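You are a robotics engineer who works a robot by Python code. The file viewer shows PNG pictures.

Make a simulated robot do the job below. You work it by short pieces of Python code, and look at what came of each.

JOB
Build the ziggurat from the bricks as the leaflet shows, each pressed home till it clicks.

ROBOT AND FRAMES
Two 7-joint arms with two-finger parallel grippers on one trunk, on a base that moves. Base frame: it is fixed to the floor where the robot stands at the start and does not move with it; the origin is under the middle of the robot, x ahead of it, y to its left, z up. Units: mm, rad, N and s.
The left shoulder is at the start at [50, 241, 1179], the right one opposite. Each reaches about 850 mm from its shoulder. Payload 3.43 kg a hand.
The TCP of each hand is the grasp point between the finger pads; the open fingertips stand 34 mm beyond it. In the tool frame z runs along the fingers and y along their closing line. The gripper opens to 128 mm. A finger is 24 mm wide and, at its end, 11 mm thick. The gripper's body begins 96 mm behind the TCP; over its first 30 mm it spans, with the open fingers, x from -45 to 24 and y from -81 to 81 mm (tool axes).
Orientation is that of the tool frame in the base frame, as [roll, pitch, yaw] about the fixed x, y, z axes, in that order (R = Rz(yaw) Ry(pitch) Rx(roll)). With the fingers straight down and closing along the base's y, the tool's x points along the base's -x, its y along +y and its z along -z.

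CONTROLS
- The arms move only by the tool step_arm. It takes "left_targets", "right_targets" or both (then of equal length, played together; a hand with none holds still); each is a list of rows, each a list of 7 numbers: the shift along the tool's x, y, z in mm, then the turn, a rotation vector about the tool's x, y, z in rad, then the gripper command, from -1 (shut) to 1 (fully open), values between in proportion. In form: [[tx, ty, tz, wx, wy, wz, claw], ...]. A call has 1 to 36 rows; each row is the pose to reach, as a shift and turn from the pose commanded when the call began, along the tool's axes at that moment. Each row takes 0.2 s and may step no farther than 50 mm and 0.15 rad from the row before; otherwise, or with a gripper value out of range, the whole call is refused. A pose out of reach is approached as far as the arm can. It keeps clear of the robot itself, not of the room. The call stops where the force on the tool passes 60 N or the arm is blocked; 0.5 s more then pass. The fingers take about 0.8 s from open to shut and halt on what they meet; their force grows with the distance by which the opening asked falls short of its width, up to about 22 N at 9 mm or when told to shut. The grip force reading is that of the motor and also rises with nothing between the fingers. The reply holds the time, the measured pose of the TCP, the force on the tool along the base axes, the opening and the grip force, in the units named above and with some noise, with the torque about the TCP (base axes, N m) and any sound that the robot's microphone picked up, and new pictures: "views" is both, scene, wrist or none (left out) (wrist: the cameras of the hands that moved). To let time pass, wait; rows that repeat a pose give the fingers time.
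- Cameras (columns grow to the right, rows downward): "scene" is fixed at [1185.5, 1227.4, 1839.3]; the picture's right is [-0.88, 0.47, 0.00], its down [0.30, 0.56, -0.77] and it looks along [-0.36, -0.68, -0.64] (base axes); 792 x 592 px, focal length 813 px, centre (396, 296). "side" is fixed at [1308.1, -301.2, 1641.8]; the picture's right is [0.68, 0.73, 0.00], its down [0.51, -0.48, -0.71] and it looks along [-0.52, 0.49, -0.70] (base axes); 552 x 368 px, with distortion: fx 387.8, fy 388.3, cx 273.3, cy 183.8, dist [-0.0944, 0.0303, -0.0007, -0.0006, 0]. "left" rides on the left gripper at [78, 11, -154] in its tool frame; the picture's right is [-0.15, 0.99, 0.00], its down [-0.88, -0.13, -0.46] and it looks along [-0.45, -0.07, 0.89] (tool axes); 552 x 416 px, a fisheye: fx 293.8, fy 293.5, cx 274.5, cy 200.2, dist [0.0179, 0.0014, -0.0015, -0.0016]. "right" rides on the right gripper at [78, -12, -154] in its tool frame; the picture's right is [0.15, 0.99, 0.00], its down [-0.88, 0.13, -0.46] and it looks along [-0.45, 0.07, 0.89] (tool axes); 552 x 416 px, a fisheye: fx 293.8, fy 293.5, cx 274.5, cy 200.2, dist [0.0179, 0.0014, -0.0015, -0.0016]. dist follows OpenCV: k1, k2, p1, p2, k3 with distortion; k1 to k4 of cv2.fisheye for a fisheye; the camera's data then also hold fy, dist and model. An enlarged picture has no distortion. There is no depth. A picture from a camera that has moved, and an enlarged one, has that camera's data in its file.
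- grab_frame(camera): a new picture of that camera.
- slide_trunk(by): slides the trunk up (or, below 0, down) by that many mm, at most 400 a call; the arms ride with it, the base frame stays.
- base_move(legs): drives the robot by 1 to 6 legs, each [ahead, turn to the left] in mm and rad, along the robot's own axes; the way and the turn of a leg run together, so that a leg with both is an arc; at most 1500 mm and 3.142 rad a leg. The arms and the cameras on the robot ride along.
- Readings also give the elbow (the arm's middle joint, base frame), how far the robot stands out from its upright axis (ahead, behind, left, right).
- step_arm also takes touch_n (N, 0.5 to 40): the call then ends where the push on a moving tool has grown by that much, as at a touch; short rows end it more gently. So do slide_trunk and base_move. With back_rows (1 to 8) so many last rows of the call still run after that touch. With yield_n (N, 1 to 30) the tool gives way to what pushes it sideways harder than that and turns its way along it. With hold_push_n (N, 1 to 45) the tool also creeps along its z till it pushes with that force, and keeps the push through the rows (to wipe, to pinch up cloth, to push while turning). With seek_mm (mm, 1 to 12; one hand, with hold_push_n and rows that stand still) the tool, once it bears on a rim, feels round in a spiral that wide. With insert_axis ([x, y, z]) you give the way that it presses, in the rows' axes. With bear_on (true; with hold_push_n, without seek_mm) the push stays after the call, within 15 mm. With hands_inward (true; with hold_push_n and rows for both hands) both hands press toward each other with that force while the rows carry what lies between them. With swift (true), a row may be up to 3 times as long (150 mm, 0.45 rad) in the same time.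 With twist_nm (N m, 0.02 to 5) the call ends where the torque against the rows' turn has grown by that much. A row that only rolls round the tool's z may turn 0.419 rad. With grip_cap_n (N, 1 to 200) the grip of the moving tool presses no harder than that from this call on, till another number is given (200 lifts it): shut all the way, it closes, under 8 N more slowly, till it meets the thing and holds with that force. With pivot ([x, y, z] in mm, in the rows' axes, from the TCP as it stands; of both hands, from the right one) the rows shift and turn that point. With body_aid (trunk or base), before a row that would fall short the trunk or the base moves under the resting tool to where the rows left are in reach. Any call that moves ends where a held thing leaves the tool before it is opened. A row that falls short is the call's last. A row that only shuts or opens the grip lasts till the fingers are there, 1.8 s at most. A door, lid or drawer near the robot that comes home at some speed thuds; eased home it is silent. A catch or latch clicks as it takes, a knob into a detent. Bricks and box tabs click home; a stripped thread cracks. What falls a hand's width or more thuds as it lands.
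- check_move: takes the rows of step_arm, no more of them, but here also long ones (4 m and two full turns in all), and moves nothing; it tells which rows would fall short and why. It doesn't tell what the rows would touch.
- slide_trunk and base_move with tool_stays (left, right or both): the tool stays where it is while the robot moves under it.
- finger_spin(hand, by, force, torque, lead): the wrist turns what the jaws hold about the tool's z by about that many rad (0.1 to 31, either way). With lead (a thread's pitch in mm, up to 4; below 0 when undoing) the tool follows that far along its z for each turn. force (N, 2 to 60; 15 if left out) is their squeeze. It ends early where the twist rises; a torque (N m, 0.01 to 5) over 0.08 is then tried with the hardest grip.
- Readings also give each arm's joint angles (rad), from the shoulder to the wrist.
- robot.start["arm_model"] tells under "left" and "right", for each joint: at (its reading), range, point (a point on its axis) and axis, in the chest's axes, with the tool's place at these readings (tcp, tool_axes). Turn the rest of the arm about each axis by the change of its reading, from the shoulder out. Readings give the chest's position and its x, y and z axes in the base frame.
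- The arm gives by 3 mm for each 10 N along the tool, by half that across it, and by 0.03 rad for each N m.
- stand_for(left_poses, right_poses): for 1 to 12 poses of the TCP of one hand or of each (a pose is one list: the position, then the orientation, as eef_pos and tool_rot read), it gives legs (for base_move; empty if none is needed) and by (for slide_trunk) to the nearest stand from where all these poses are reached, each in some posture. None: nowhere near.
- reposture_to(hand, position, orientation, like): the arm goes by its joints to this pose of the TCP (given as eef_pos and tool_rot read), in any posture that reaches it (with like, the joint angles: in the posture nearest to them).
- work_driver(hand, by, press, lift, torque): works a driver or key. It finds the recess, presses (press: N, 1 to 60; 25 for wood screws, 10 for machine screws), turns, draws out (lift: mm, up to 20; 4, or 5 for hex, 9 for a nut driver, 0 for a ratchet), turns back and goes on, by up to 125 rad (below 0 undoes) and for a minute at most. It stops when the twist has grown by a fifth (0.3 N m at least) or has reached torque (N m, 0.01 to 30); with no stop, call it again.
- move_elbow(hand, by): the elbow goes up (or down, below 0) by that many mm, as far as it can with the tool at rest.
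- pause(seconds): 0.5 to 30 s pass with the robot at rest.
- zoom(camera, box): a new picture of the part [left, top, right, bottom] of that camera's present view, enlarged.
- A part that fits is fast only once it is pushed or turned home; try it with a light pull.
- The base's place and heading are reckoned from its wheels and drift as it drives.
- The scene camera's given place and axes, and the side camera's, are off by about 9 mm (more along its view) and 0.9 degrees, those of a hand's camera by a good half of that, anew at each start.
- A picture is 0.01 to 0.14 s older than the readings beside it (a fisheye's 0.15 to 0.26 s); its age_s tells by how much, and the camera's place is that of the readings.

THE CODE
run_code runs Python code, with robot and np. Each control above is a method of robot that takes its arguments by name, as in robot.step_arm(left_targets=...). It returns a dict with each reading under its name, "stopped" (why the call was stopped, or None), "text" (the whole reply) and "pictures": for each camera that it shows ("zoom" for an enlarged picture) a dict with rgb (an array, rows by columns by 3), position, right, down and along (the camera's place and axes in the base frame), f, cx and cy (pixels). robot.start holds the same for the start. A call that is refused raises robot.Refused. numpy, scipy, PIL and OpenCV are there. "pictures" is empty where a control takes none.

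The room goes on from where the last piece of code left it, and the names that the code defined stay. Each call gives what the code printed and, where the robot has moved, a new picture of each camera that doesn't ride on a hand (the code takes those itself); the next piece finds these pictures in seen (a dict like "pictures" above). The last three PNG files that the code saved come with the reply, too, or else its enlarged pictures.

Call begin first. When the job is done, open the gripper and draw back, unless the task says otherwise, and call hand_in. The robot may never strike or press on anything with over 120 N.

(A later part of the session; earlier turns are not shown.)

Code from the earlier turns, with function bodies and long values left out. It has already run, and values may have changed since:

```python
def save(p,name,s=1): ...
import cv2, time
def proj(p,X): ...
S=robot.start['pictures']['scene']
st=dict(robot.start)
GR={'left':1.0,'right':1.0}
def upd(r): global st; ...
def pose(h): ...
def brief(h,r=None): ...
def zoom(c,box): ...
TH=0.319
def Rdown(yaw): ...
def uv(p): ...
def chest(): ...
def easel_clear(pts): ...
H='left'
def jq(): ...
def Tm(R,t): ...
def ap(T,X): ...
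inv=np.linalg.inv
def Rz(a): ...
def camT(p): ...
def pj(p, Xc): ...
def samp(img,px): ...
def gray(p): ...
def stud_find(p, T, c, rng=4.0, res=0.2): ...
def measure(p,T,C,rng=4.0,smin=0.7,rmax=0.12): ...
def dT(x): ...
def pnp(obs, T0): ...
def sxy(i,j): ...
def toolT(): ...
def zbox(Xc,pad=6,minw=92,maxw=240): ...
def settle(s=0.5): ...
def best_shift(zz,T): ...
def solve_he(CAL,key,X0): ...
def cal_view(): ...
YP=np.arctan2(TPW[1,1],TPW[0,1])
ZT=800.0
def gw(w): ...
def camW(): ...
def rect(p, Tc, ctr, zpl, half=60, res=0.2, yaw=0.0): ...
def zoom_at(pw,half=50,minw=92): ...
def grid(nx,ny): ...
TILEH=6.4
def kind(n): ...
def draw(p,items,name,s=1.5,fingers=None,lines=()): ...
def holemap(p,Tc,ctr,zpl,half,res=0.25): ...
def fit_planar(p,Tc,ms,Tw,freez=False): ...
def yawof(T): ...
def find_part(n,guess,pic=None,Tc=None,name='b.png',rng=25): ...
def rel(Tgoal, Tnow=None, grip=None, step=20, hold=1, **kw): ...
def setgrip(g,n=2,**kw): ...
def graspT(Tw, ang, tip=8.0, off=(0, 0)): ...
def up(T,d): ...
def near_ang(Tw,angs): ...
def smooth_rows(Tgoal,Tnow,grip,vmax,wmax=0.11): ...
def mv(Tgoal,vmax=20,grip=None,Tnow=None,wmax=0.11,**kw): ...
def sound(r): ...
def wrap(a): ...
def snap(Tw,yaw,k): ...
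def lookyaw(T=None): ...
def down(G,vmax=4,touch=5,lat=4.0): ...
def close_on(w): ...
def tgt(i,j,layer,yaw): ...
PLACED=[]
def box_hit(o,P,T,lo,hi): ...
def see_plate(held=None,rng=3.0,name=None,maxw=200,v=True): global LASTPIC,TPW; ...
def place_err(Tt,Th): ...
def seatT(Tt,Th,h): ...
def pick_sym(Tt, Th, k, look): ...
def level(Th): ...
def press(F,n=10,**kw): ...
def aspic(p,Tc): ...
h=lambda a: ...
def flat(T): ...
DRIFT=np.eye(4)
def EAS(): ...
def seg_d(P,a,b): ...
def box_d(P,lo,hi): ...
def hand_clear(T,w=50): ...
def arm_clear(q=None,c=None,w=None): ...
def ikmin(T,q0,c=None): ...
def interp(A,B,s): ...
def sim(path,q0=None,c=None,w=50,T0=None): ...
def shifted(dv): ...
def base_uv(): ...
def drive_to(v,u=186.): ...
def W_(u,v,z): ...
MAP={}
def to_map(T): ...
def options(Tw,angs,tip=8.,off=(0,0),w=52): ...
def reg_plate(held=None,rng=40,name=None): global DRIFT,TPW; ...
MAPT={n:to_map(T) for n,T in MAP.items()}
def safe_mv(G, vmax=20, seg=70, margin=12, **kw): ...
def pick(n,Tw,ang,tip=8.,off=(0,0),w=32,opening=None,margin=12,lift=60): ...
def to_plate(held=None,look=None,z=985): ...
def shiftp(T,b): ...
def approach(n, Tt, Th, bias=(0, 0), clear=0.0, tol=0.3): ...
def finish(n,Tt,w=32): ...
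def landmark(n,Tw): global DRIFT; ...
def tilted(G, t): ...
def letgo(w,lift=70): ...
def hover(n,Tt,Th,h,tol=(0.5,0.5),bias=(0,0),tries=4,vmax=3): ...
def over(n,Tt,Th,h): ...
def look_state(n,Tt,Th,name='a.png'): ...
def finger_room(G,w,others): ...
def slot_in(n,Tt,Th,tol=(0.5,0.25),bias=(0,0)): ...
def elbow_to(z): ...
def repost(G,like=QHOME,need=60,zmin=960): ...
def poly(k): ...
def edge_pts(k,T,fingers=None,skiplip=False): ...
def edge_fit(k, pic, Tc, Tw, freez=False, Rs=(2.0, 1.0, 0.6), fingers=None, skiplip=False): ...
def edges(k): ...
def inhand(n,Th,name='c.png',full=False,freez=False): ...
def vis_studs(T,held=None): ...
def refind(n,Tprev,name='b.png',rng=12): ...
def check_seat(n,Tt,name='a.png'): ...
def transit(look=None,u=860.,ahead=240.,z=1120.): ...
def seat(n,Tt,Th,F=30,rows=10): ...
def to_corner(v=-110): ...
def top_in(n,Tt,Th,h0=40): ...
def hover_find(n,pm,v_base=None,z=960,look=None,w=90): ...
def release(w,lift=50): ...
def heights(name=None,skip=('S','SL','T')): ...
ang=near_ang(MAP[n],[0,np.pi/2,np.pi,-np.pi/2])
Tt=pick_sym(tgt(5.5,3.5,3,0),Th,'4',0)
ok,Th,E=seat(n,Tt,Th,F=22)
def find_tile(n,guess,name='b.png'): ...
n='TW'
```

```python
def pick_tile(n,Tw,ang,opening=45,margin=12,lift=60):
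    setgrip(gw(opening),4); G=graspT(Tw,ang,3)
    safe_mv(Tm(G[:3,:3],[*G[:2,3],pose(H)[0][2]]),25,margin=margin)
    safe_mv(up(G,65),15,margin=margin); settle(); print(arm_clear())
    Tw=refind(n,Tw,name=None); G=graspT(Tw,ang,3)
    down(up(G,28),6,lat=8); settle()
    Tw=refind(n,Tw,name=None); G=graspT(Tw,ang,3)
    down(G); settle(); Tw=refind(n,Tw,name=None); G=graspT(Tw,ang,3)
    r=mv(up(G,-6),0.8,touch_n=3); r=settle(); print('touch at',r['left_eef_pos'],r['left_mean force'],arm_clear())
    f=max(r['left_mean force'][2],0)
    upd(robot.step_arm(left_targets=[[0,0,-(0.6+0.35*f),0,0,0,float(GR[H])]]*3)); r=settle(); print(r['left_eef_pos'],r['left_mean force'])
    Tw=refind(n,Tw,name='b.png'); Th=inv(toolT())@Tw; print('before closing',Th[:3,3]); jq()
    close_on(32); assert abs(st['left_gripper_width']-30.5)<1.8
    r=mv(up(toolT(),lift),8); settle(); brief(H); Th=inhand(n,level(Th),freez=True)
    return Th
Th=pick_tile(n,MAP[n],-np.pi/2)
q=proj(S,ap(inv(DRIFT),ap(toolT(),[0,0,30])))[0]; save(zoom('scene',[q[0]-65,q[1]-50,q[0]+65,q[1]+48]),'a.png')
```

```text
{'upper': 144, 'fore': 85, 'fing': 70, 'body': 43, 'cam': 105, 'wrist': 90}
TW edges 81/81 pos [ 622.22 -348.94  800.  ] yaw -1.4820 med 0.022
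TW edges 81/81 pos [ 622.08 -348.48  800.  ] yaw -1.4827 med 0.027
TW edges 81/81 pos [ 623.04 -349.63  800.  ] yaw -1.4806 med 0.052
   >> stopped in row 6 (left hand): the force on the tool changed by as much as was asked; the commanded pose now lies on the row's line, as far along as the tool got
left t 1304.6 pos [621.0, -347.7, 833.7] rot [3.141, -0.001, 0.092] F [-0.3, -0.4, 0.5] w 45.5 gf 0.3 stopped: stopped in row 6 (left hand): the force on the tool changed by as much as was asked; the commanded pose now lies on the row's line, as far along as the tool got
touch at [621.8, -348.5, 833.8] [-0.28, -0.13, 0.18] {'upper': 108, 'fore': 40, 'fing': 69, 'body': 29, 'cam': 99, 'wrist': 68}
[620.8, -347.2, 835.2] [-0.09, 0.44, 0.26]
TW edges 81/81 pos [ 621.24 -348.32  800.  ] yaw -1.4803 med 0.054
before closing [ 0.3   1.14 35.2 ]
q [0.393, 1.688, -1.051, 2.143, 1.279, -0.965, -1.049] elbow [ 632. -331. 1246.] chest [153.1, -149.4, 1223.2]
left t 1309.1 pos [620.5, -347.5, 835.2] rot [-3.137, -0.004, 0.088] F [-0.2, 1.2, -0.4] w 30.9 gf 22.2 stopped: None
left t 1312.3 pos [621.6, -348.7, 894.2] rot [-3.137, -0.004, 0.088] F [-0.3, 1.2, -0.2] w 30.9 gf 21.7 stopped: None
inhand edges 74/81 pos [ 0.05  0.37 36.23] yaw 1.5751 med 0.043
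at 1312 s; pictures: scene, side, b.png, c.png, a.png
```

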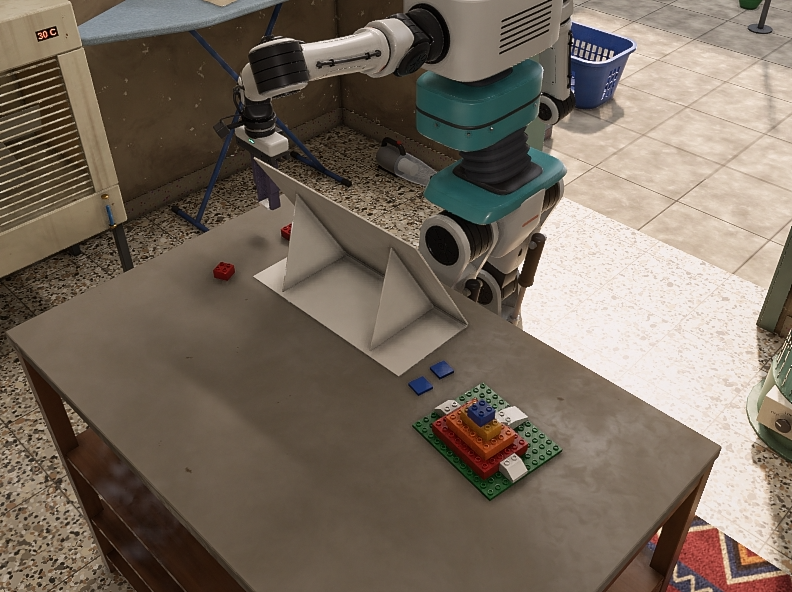

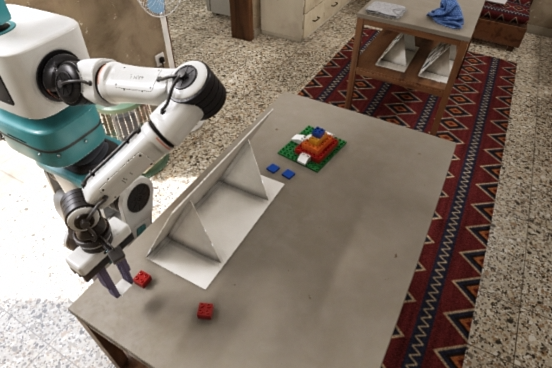

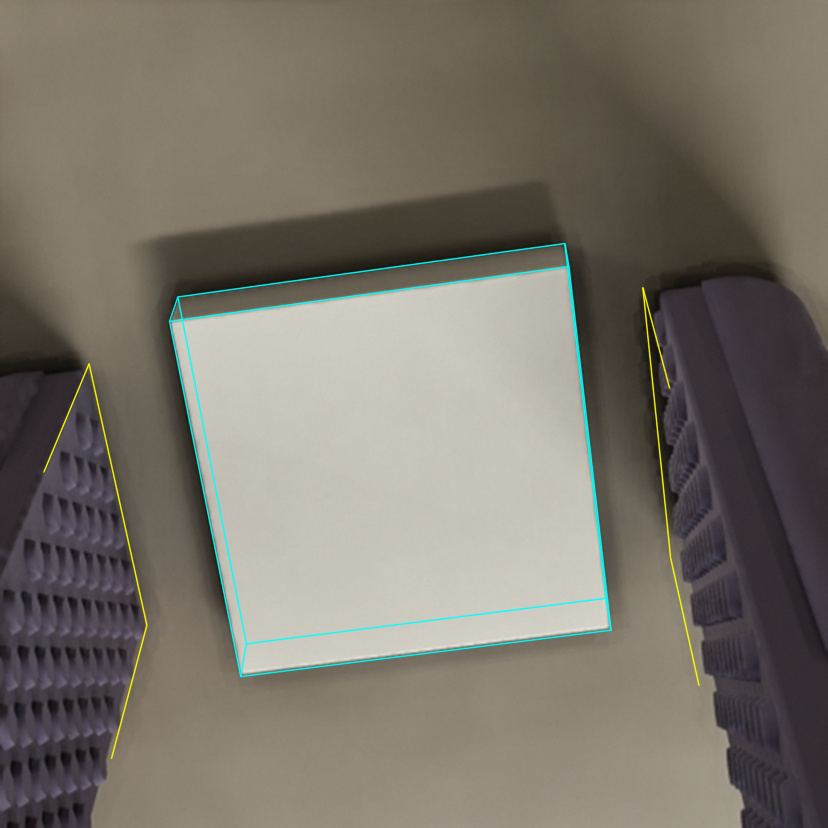

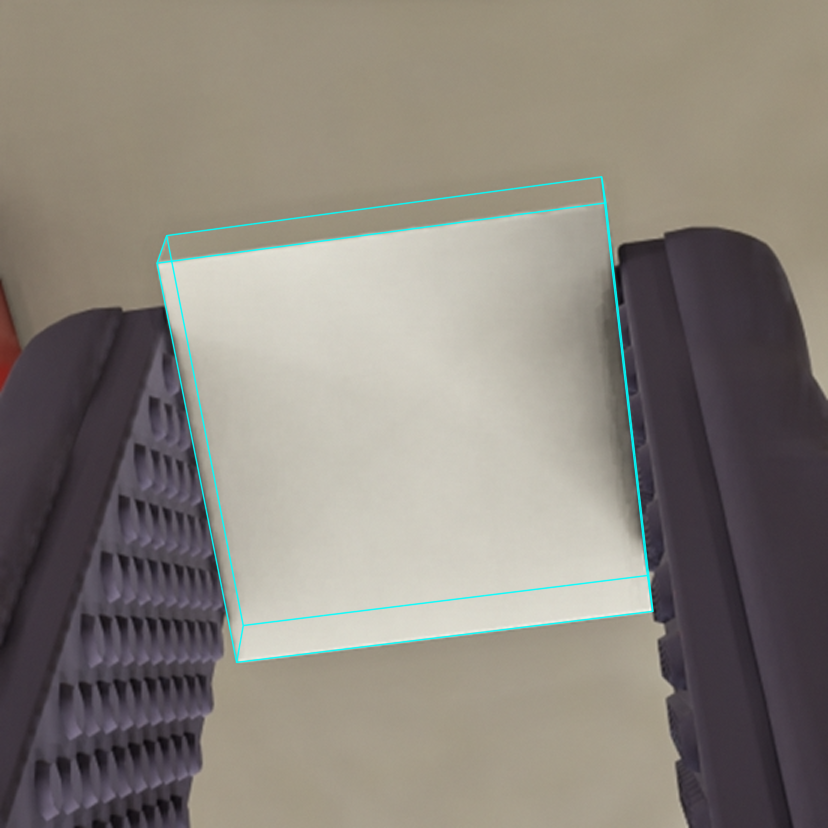

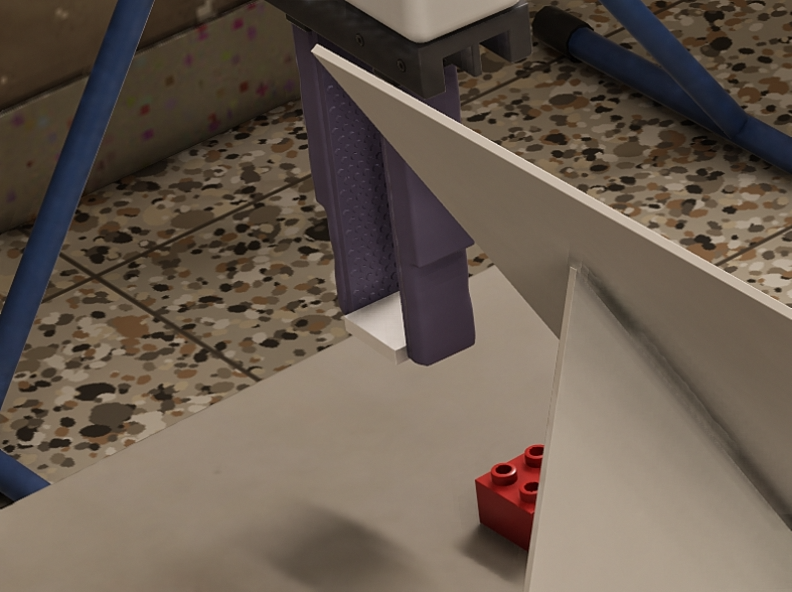

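```python
import inspect
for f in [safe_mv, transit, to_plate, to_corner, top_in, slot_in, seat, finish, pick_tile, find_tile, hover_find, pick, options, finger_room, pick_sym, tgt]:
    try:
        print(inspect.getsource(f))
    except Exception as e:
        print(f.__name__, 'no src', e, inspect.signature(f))
print(toolT())
print(n, Th)
print(PLACED.keys())
print(MAP)
```

```text
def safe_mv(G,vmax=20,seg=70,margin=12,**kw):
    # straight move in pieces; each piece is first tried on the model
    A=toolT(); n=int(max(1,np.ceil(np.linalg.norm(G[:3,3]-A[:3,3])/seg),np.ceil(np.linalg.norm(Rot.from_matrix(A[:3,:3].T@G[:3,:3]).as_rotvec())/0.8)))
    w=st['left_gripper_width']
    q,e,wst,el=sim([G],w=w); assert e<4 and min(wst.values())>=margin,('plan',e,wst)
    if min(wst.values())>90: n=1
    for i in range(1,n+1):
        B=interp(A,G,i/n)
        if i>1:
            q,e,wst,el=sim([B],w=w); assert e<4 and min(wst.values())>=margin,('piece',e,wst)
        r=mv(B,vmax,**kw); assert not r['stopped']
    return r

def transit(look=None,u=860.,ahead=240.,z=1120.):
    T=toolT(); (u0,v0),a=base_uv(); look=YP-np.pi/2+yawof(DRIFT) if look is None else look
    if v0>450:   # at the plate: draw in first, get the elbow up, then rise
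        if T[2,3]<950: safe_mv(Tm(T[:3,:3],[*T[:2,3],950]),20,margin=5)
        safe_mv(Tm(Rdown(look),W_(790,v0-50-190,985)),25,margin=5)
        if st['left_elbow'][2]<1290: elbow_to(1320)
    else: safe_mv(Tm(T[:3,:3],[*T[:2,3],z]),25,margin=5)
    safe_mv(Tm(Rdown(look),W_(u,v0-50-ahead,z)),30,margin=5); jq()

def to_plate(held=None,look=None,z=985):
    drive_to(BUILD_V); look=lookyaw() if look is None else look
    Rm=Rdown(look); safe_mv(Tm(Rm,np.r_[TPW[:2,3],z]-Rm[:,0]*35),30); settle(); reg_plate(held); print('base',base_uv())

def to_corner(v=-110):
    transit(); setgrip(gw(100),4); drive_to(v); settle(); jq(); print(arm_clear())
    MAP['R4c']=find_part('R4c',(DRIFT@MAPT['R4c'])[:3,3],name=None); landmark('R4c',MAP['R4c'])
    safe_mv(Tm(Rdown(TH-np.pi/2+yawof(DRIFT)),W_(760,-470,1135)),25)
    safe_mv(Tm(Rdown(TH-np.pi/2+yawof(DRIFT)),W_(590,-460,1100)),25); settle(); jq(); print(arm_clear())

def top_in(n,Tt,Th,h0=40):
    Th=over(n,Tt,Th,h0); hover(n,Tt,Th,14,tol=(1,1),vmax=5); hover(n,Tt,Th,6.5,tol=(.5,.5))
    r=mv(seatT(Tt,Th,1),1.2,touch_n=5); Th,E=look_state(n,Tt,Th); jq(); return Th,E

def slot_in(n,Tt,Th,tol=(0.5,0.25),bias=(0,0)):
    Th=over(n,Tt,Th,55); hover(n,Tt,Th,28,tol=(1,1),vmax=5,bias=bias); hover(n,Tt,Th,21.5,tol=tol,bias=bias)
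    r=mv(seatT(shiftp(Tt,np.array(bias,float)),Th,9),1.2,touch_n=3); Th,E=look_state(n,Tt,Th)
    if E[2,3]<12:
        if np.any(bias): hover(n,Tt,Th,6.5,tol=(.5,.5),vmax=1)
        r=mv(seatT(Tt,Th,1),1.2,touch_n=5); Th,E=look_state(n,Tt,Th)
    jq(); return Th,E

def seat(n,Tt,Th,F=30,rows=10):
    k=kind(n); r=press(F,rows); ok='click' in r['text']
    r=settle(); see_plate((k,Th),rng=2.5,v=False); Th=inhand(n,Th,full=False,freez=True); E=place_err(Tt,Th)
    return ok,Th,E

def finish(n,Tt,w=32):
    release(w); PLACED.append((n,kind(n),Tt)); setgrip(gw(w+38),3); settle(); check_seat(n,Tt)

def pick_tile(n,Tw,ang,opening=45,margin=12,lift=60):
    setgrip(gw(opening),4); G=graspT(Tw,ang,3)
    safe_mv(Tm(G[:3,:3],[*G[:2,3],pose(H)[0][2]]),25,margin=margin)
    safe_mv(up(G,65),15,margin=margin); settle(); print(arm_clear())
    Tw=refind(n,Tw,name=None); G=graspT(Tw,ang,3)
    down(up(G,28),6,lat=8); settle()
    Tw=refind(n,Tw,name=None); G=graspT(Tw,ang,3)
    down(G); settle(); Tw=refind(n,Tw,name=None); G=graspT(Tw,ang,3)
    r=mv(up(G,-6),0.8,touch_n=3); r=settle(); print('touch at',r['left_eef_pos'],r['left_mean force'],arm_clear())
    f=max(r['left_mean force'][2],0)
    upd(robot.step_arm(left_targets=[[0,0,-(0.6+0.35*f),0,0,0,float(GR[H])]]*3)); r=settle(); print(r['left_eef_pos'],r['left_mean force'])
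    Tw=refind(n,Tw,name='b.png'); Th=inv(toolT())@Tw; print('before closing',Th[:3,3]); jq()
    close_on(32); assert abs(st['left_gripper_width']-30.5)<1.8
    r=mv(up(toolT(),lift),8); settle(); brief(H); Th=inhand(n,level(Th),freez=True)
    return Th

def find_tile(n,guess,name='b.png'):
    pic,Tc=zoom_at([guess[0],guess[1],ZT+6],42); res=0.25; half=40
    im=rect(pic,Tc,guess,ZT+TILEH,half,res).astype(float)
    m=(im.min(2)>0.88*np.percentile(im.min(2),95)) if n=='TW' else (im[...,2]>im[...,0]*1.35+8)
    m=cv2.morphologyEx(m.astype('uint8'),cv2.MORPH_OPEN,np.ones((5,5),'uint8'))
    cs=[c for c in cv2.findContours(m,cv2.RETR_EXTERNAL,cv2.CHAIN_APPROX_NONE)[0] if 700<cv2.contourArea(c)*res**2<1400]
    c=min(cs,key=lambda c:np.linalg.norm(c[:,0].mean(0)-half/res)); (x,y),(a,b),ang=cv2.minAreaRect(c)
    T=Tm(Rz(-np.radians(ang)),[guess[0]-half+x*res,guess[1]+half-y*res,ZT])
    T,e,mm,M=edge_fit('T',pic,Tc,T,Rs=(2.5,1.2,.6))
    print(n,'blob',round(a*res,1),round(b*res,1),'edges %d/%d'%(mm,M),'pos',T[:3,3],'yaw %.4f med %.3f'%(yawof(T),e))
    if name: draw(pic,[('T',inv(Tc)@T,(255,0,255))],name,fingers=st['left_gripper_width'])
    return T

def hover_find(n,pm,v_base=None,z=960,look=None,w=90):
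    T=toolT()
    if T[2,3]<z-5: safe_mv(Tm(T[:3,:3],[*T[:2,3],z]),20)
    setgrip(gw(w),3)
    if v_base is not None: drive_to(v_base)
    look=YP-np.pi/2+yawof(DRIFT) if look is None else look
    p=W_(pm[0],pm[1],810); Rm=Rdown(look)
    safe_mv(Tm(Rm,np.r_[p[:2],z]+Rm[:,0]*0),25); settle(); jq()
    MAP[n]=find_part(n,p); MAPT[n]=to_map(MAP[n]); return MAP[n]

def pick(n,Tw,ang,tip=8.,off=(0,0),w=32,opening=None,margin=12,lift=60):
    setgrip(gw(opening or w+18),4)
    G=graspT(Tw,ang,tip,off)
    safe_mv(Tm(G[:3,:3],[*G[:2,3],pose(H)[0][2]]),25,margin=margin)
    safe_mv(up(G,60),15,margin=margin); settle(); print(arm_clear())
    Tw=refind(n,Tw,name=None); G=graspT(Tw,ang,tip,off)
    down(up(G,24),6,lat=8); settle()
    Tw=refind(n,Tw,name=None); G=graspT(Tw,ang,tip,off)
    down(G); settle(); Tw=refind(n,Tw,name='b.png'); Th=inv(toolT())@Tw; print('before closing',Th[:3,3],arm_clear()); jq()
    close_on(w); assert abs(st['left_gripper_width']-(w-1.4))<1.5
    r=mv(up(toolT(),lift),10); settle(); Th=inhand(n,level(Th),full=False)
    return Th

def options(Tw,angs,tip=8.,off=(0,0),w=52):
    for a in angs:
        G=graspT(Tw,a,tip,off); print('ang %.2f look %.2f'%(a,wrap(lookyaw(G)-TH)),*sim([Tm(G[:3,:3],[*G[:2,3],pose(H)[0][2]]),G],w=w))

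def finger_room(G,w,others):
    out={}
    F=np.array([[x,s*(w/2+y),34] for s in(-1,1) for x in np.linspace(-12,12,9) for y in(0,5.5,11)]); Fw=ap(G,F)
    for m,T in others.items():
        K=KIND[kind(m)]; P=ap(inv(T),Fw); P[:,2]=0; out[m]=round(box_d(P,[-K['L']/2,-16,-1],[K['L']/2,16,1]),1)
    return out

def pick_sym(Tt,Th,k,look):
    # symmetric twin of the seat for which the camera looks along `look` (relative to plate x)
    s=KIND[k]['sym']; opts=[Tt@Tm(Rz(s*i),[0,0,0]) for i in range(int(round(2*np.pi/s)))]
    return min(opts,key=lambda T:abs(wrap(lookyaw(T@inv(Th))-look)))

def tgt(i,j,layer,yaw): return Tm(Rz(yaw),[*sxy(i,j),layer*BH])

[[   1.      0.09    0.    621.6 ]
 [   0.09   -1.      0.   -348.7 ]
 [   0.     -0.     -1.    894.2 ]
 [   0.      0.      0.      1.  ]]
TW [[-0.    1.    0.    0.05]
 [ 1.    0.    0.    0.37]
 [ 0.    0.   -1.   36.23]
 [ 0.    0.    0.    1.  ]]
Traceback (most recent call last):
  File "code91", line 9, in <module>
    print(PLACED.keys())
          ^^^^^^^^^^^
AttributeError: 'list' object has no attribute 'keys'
at 1312 s; pictures: none, as the robot has not moved
```

```python
safe_mv(Tm(toolT()[:3,:3],W_(600,-490,1000)),15); jq(); print(arm_clear())
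safe_mv(Tm(toolT()[:3,:3],W_(620,-490,1120)),20); jq(); print(arm_clear())
```

```text
q [0.586, 1.812, -0.663, 2.231, 1.689, -1.405, -1.121] elbow [ 633. -311. 1288.] chest [153.1, -149.4, 1223.2]
{'upper': 143, 'fore': 143, 'fing': 114, 'body': 108, 'cam': 145, 'wrist': 154}
q [0.66, 1.831, -0.34, 2.087, 1.918, -1.759, -1.208] elbow [ 632. -300. 1293.] chest [153.1, -149.4, 1223.2]
{'upper': 151, 'fore': 168, 'fing': 131, 'body': 170, 'cam': 218, 'wrist': 222}
at 1318 s; pictures: scene, side
```

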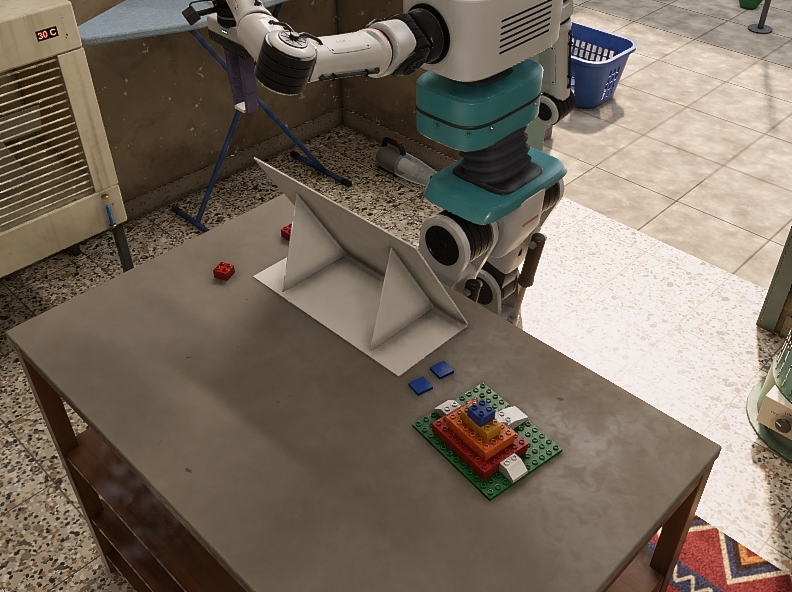

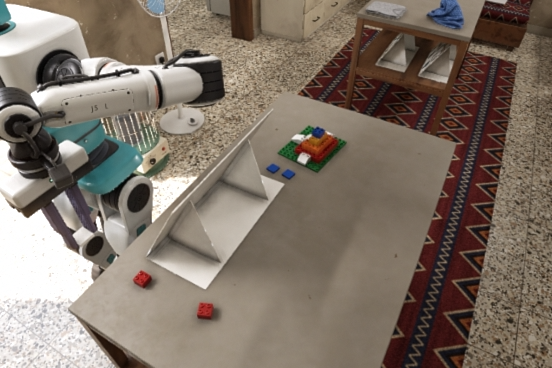

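```python
print(base_uv(), wrap(lookyaw()-TH), wrap(YP-np.pi/2+yawof(DRIFT)-TH))
(u0,v0),a=base_uv()
G=Tm(Rdown(YP-np.pi/2+yawof(DRIFT)),W_(860,v0-50-240,1120))
print(sim([G],w=31))
transit(); settle(); print(arm_clear()); brief(H)
Th=inhand(n,Th,freez=True)
```

```text
(array([ 181.52, -186.35]), np.float64(-0.015167163469242517)) 2.9105926535897932 -1.9013759365740732
(array([ 0.5 ,  1.93, -0.52,  1.29,  1.87, -1.67, -0.61]), np.float64(0.1), {'upper': 164, 'fore': 182, 'fing': 98, 'body': 154, 'cam': 200, 'wrist': 201}, array([ 623., -297., 1320.]))
q [0.536, 1.918, -0.527, 1.292, 1.85, -1.681, -0.6] elbow [ 626. -295. 1314.] chest [153.1, -149.4, 1223.2]
{'upper': 169, 'fore': 190, 'fing': 152, 'body': 177, 'cam': 224, 'wrist': 231}
left t 1323.8 pos [868.5, -323.2, 1119.3] rot [3.14, 0.004, 1.56] F [-0.5, 0.4, -0.2] w 30.9 gf 21.3 stopped: None
inhand edges 81/81 pos [ 0.07  0.31 36.17] yaw 1.5779 med 0.071
at 1324 s; pictures: scene, side, c.png
```

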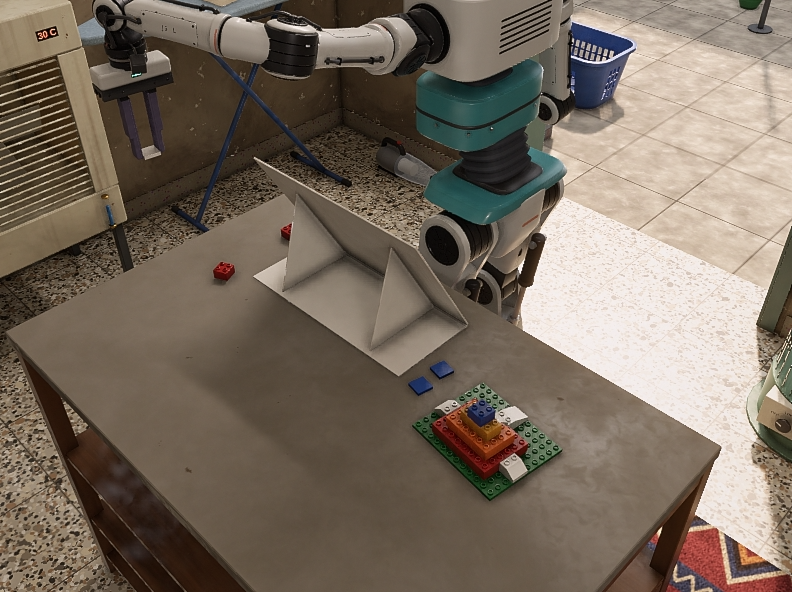

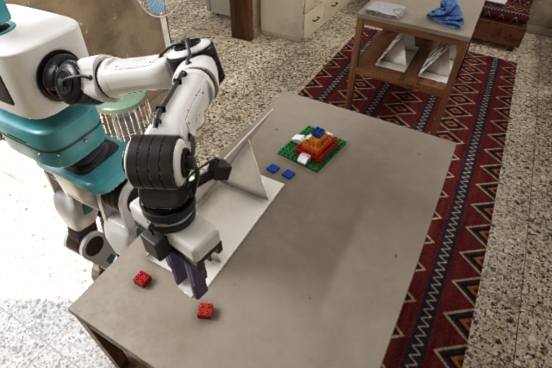

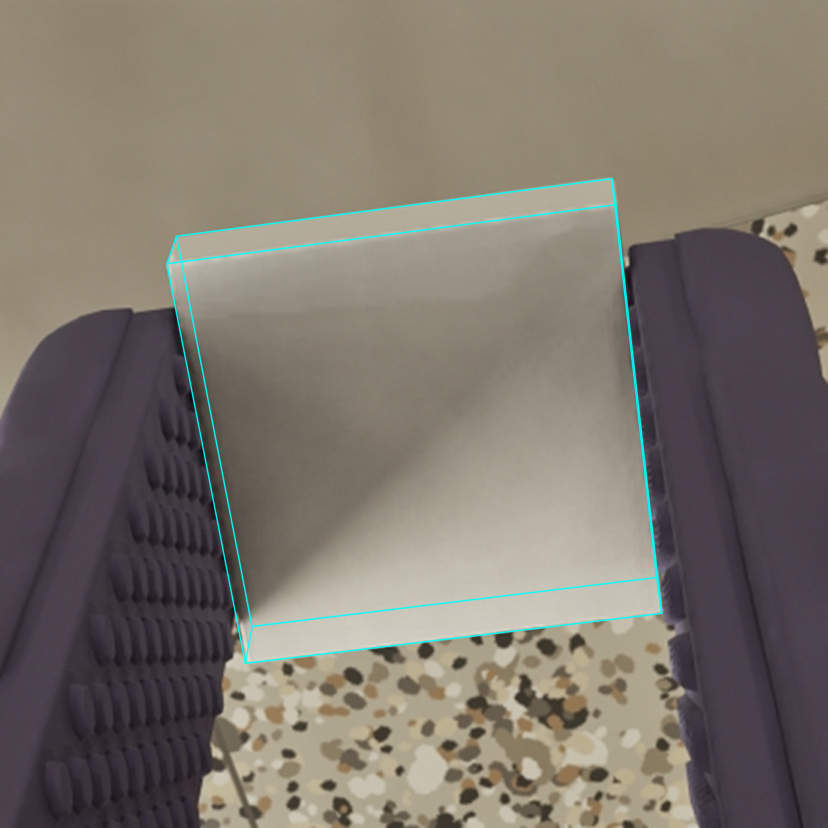

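```python
to_plate(('T',Th),z=1035); jq(); print(arm_clear())
Tt=pick_sym(tgt(5.5,3.5,4,0),Th,'T',0); print(Tt)
G=seatT(Tt,Th,40); print(wrap(lookyaw(G)-lookyaw()), sim([Tm(G[:3,:3],[*G[:2,3],1035]),G],w=31))
```

```text
base (array([184.22, 557.36]), np.float64(-0.00716716346924251)) None
register: shift [  8.56 -10.54] score 46 next 31 holes 101
plate: 84/84 studs (0 out) rms 0.051 shift [ 0.39 -0.42 -1.35] dyaw -0.0219 tilt [0.001, -0.0015]
base (array([175.85, 544.59]), np.float64(0.01592186204378976))
q [0.606, 1.922, -0.745, 1.73, 1.841, -1.426, -0.243] elbow [ 743.  451. 1313.] chest [31.5, 586.4, 1224.9]
{'upper': 450, 'fore': 217, 'fing': 170, 'body': 150, 'cam': 222, 'wrist': 171}
[[ 0.  -1.   0.   0. ]
 [ 1.   0.   0.  16. ]
 [ 0.   0.   1.  76.8]
 [ 0.   0.   0.   1. ]]
-0.006868100865014881 (array([ 0.61,  1.9 , -1.  ,  1.69,  1.82, -1.19, -0.35]), np.float64(0.0), {'upper': 447, 'fore': 190, 'fing': 183, 'body': 162, 'cam': 230, 'wrist': 161}, array([ 745.,  451., 1302.]))
at 1330 s; pictures: scene, side, 1469_zoom.png, 1470_zoom.png
```

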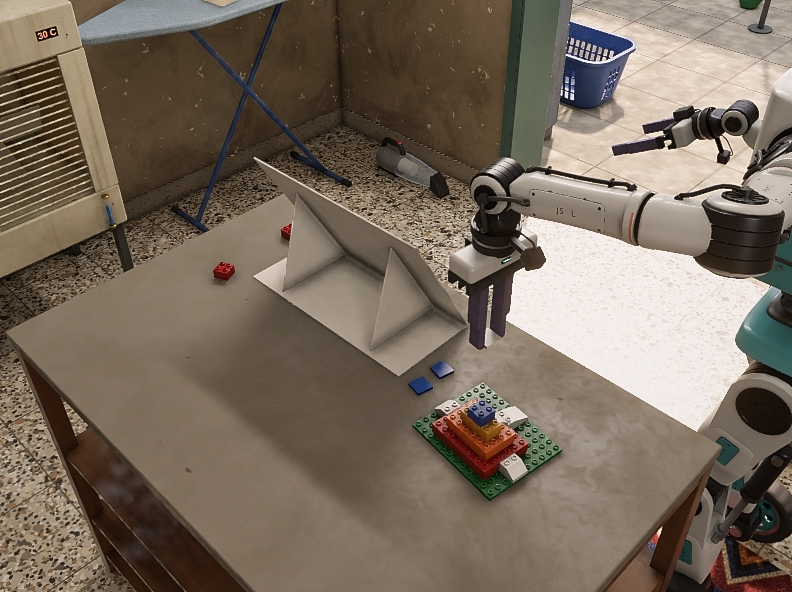

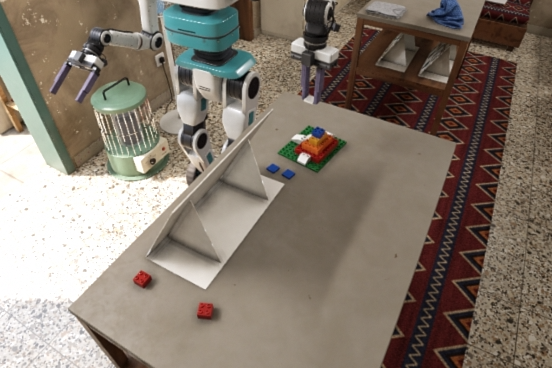

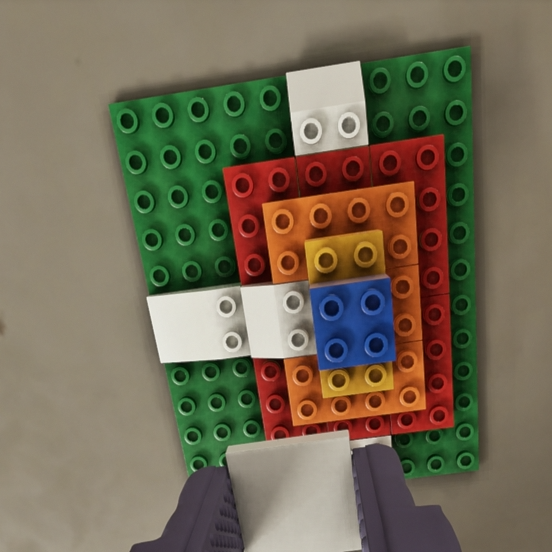

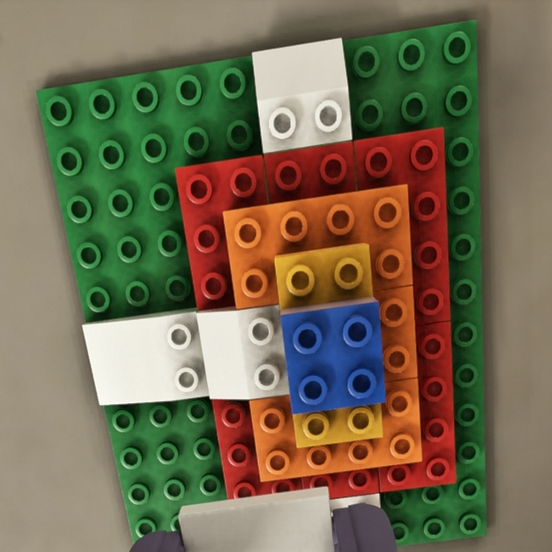

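```python
Th,E=top_in(n,Tt,Th); print(Th[:3,3])
```

```text
inhand edges 81/81 pos [ 0.13  0.37 36.17] yaw 1.5752 med 0.069
part vs seat: xyz [-0.71 -0.34 14.31] yaw 0.0058 tilt [0.0031, 0.0019]
part vs seat: xyz [0.03 0.24 6.05] yaw -0.0032 tilt [0.0034, 0.0021]
inhand edges 80/81 pos [ 0.1   0.35 36.17] yaw 1.5755 med 0.081
part vs seat: xyz [0.08 0.17 3.09] yaw -0.0011 tilt [-0.0047, 0.004]
F [-0.03, 0.51, 4.61]
q [0.578, 1.861, -1.058, 1.674, 1.789, -1.096, -0.337] elbow [ 746.  440. 1289.] chest [31.0, 586.6, 1224.9]
[ 0.1   0.35 36.17]
at 1341 s; pictures: scene, side, a.png, c.png
```

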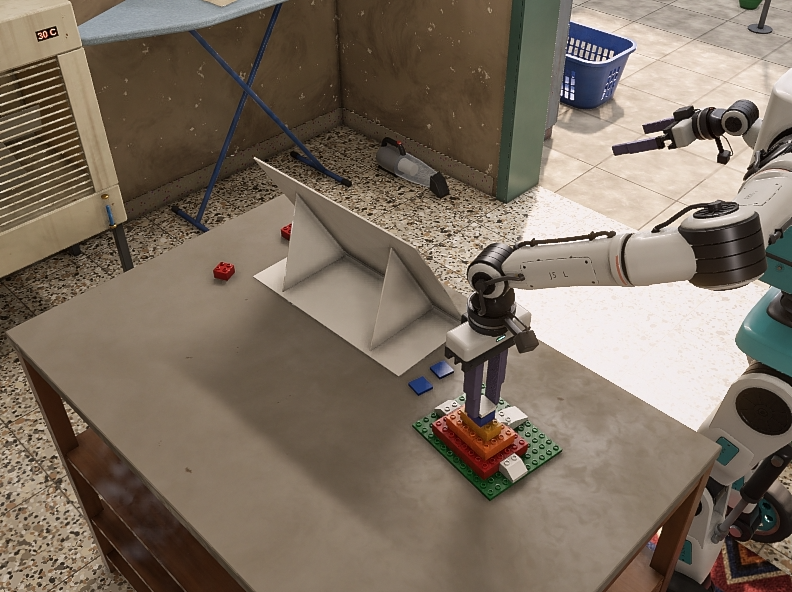

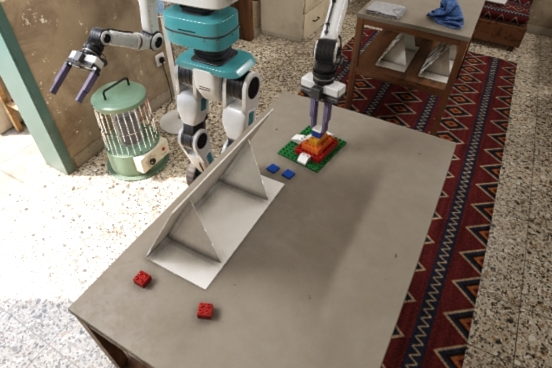

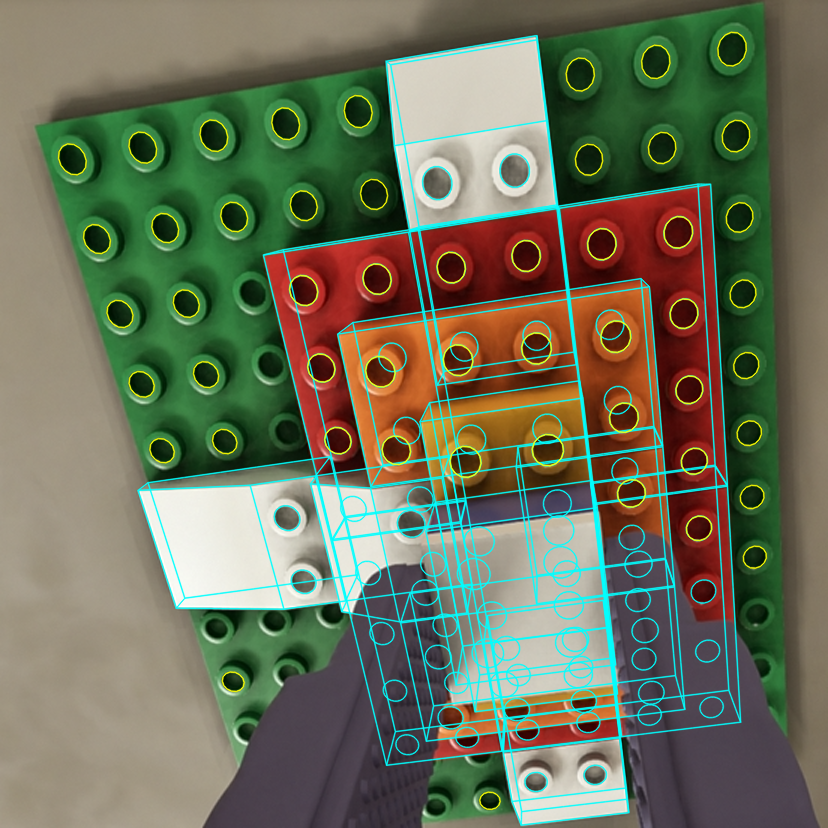

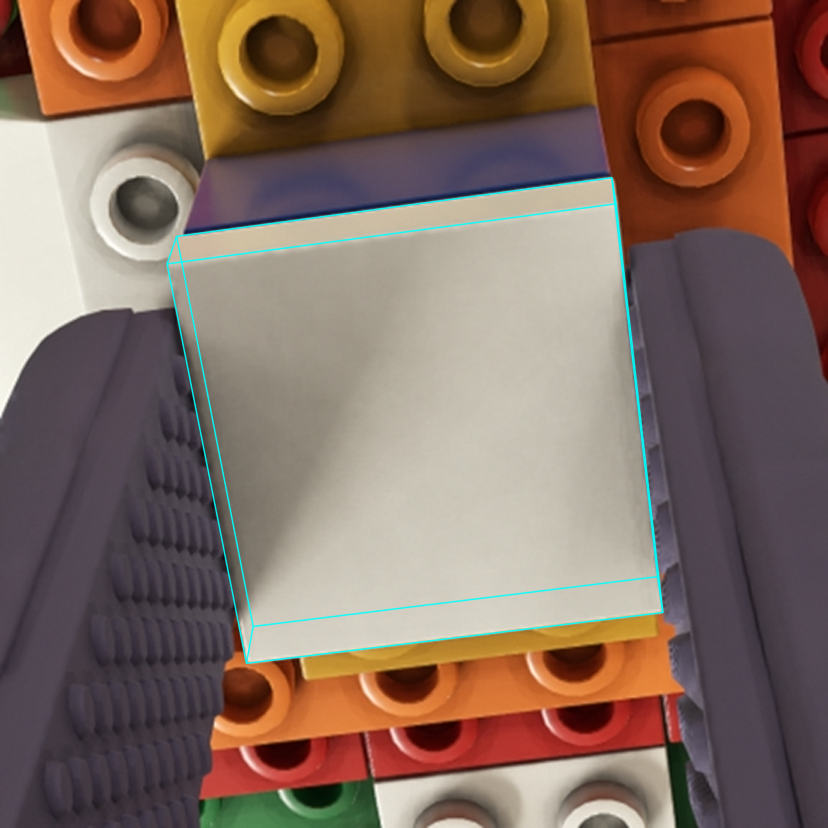

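```python
ok,Th,E=seat(n,Tt,Th,F=20); print(ok,Th[:3,3])
```

```text
>> heard: click
left t 1342.8 pos [677.0, 403.0, 918.0] rot [3.137, 0.005, 1.561] F [-2.4, 1.7, 18.9] w 30.9 gf 21.7 stopped: None
mean [-1.66, 1.5, 16.01] tq [0.11, 0.17, -0.03]
inhand edges 81/81 pos [ 0.03  0.34 36.03] yaw 1.5724 med 0.060
part vs seat: xyz [ 0.   -0.91 -1.37] yaw 0.0026 tilt [-0.0058, 0.0054]
True [ 0.03  0.34 36.03]
at 1343 s; pictures: scene, side, c.png
```

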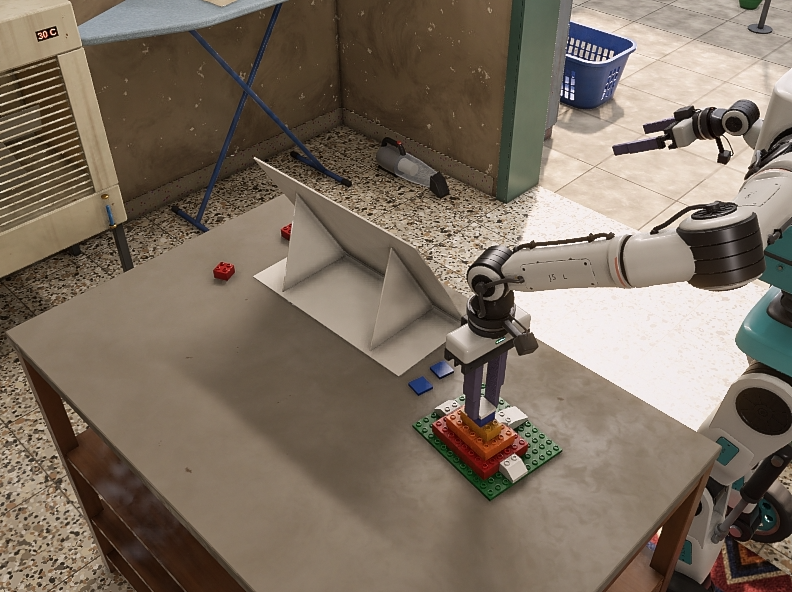

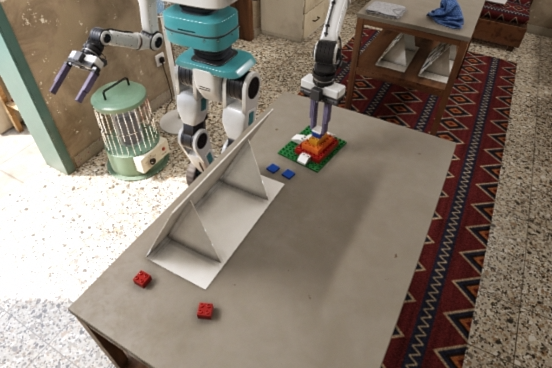

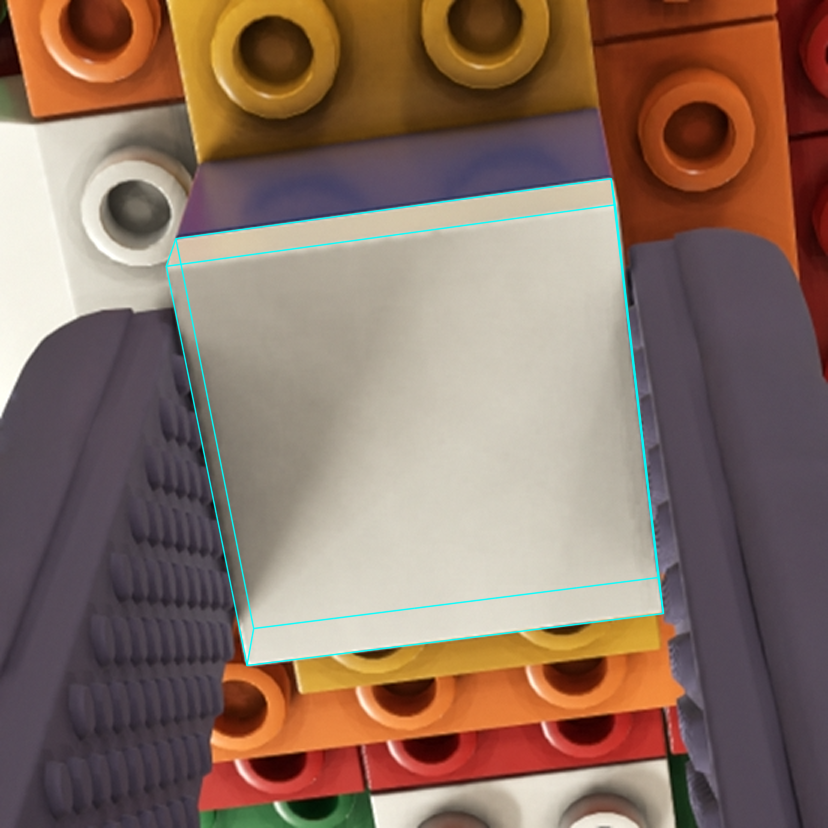

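```python
finish(n,Tt); jq(); print(len(PLACED)); print({k:(uv(v[:3,3]).round(1), round(wrap(yawof(v)-TH),3)) for k,v in MAPT.items()})
```

```text
unloaded 3 [-0.99, -0.59, 1.78]
left t 1350.2 pos [677.6, 403.5, 917.8] rot [3.136, 0.005, 1.558] F [-0.1, 0.6, -0.1] w 40.9 gf 0.0 stopped: None
plate: 69/69 studs (0 out) rms 0.045 shift [ 0.39  0.09 -0.57] dyaw -0.0037 tilt [0.0003, 0.0009]
seat TW edges 80/81 offset [ 0.11 -0.53 -0.5 ] yaw 0.0025 med 0.030
q [0.606, 1.92, -0.983, 1.695, 1.826, -1.199, -0.349] elbow [ 746.  451. 1306.] chest [31.5, 586.0, 1223.8]
16
{'R8b': (array([838. ,  45.1, 800. ]), np.float64(2.039)), 'Sa': (array([838.6, -49.3, 800. ]), np.float64(1.548)), 'R8c': (array([ 868.4, -168.7,  800. ]), np.float64(2.094)), 'R4b': (array([ 821.8, -258.3,  800. ]), np.float64(-3.06)), 'Sb': (array([ 851.5, -316.3,  800. ]), np.float64(-1.74)), 'B4': (array([ 959.5, -224. ,  800. ]), np.float64(-2.285)), 'R4c': (array([ 795.2, -400.5,  800. ]), np.float64(-1.178)), 'R8d': (array([ 694.5, -414.5,  800. ]), np.float64(2.927)), 'R4d': (array([ 607.4, -404.3,  800. ]), np.float64(-1.584)), 'Sc': (array([ 537.5, -402.9,  800. ]), np.float64(2.658)), 'SL': (array([ 546. , -470.5,  800. ]), np.float64(-0.429)), 'TW': (array([ 614.9, -461.7,  800. ]), np.float64(0.0)), 'O4': (array([557.4, 365.3, 800. ]), np.float64(0.361)), 'O8a': (array([590.5, 466.6, 800. ]), np.float64(2.772)), 'O8b': (array([946.6, 214.1, 800. ]), np.float64(-2.829)), 'Y8': (array([613.5, 274.5, 800. ]), np.float64(-1.776))}
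at 1356 s; pictures: scene, side, a.png
```

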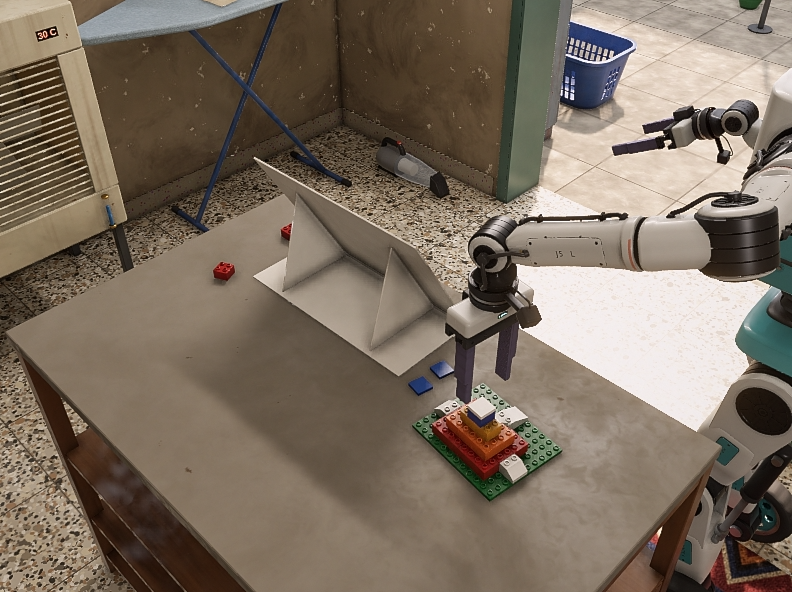

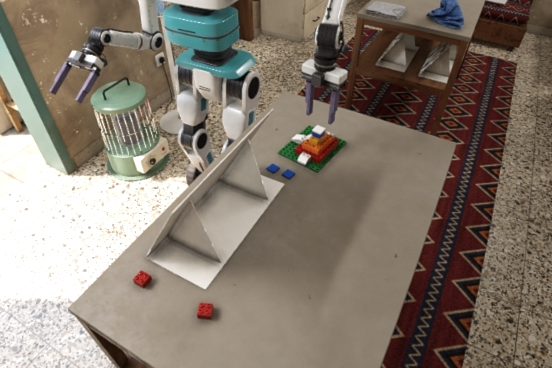

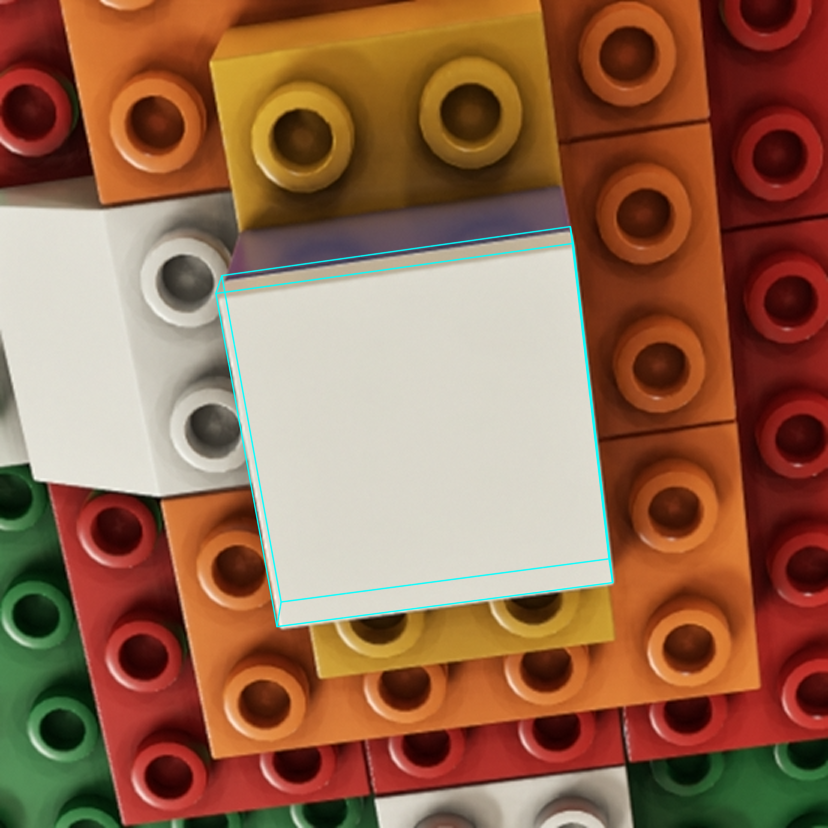

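```python
to_corner(-190)
MAP['R4d']=find_part('R4d',(DRIFT@MAPT['R4d'])[:3,3]); print(uv(MAP['R4d'][:3,3]), wrap(yawof(MAP['R4d'])-TH-yawof(DRIFT)))
y=yawof(MAP['R4d']); options(MAP['R4d'],[0,np.pi/2,np.pi,-np.pi/2],9,w=46)
```

```text
q [0.361, 1.819, -0.26, 1.216, 1.747, -1.754, -0.609] elbow [ 741.  418. 1298.] chest [31.4, 586.0, 1223.8]
base (array([ 188.49, -189.04]), np.float64(0.012921862043789645)) None
q [0.363, 1.819, -0.264, 1.218, 1.747, -1.754, -0.609] elbow [ 622. -308. 1298.] chest [147.9, -138.6, 1224.8]
{'upper': 154, 'fore': 173, 'fing': 139, 'body': 187, 'cam': 236, 'wrist': 242}
R4c studs 4 / 4 pos [ 776.22 -270.14  800.  ] uv [ 652.34 -499.94] yaw 2.093 rms 0.021 | free z 799.03 0.009
drift by R4c [-4.06 -7.05]
q [0.508, 1.936, -0.257, 2.246, 1.99, -1.585, 0.527] elbow [ 620. -281. 1329.] chest [146.8, -139.2, 1223.7]
{'upper': 176, 'fore': 201, 'fing': 107, 'body': 158, 'cam': 181, 'wrist': 208}
R4d studs 4 / 4 pos [ 592.39 -298.83  800.  ] uv [ 468.79 -469.54] yaw -1.447 rms 0.021 | free z 799.11 0.011
[ 468.79 -469.54  800.  ] -1.5868969402908135
ang 0.00 look -1.77 [ 0.54  1.78 -1.27  2.3   1.19 -0.92  0.65] 0.2 {'upper': 127, 'fore': 42, 'fing': 39, 'body': 25, 'cam': 10, 'wrist': 29} [ 631. -299. 1266.]
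ang 1.57 look -0.20 [ 0.17  1.82 -0.95  2.3   1.2  -0.83  2.26] 0.0 {'upper': 144, 'fore': 46, 'fing': 10, 'body': 0, 'cam': 66, 'wrist': 29} [ 625. -319. 1287.]
ang 3.14 look 1.38 [-0.82  2.52 -0.51  2.29  2.81  0.13  2.47] 42.3 {'upper': 184, 'fore': 57, 'fing': 35, 'body': 1, 'cam': 78, 'wrist': 29} [ 481. -488. 1378.]
ang -1.57 look 2.95 [ 0.71  1.77 -1.42  2.3   1.19 -0.96 -0.94] 0.1 {'upper': 120, 'fore': 41, 'fing': 10, 'body': 10, 'cam': 38, 'wrist': 29} [ 633. -293. 1258.]
at 1370 s; pictures: scene, side, b.png
```

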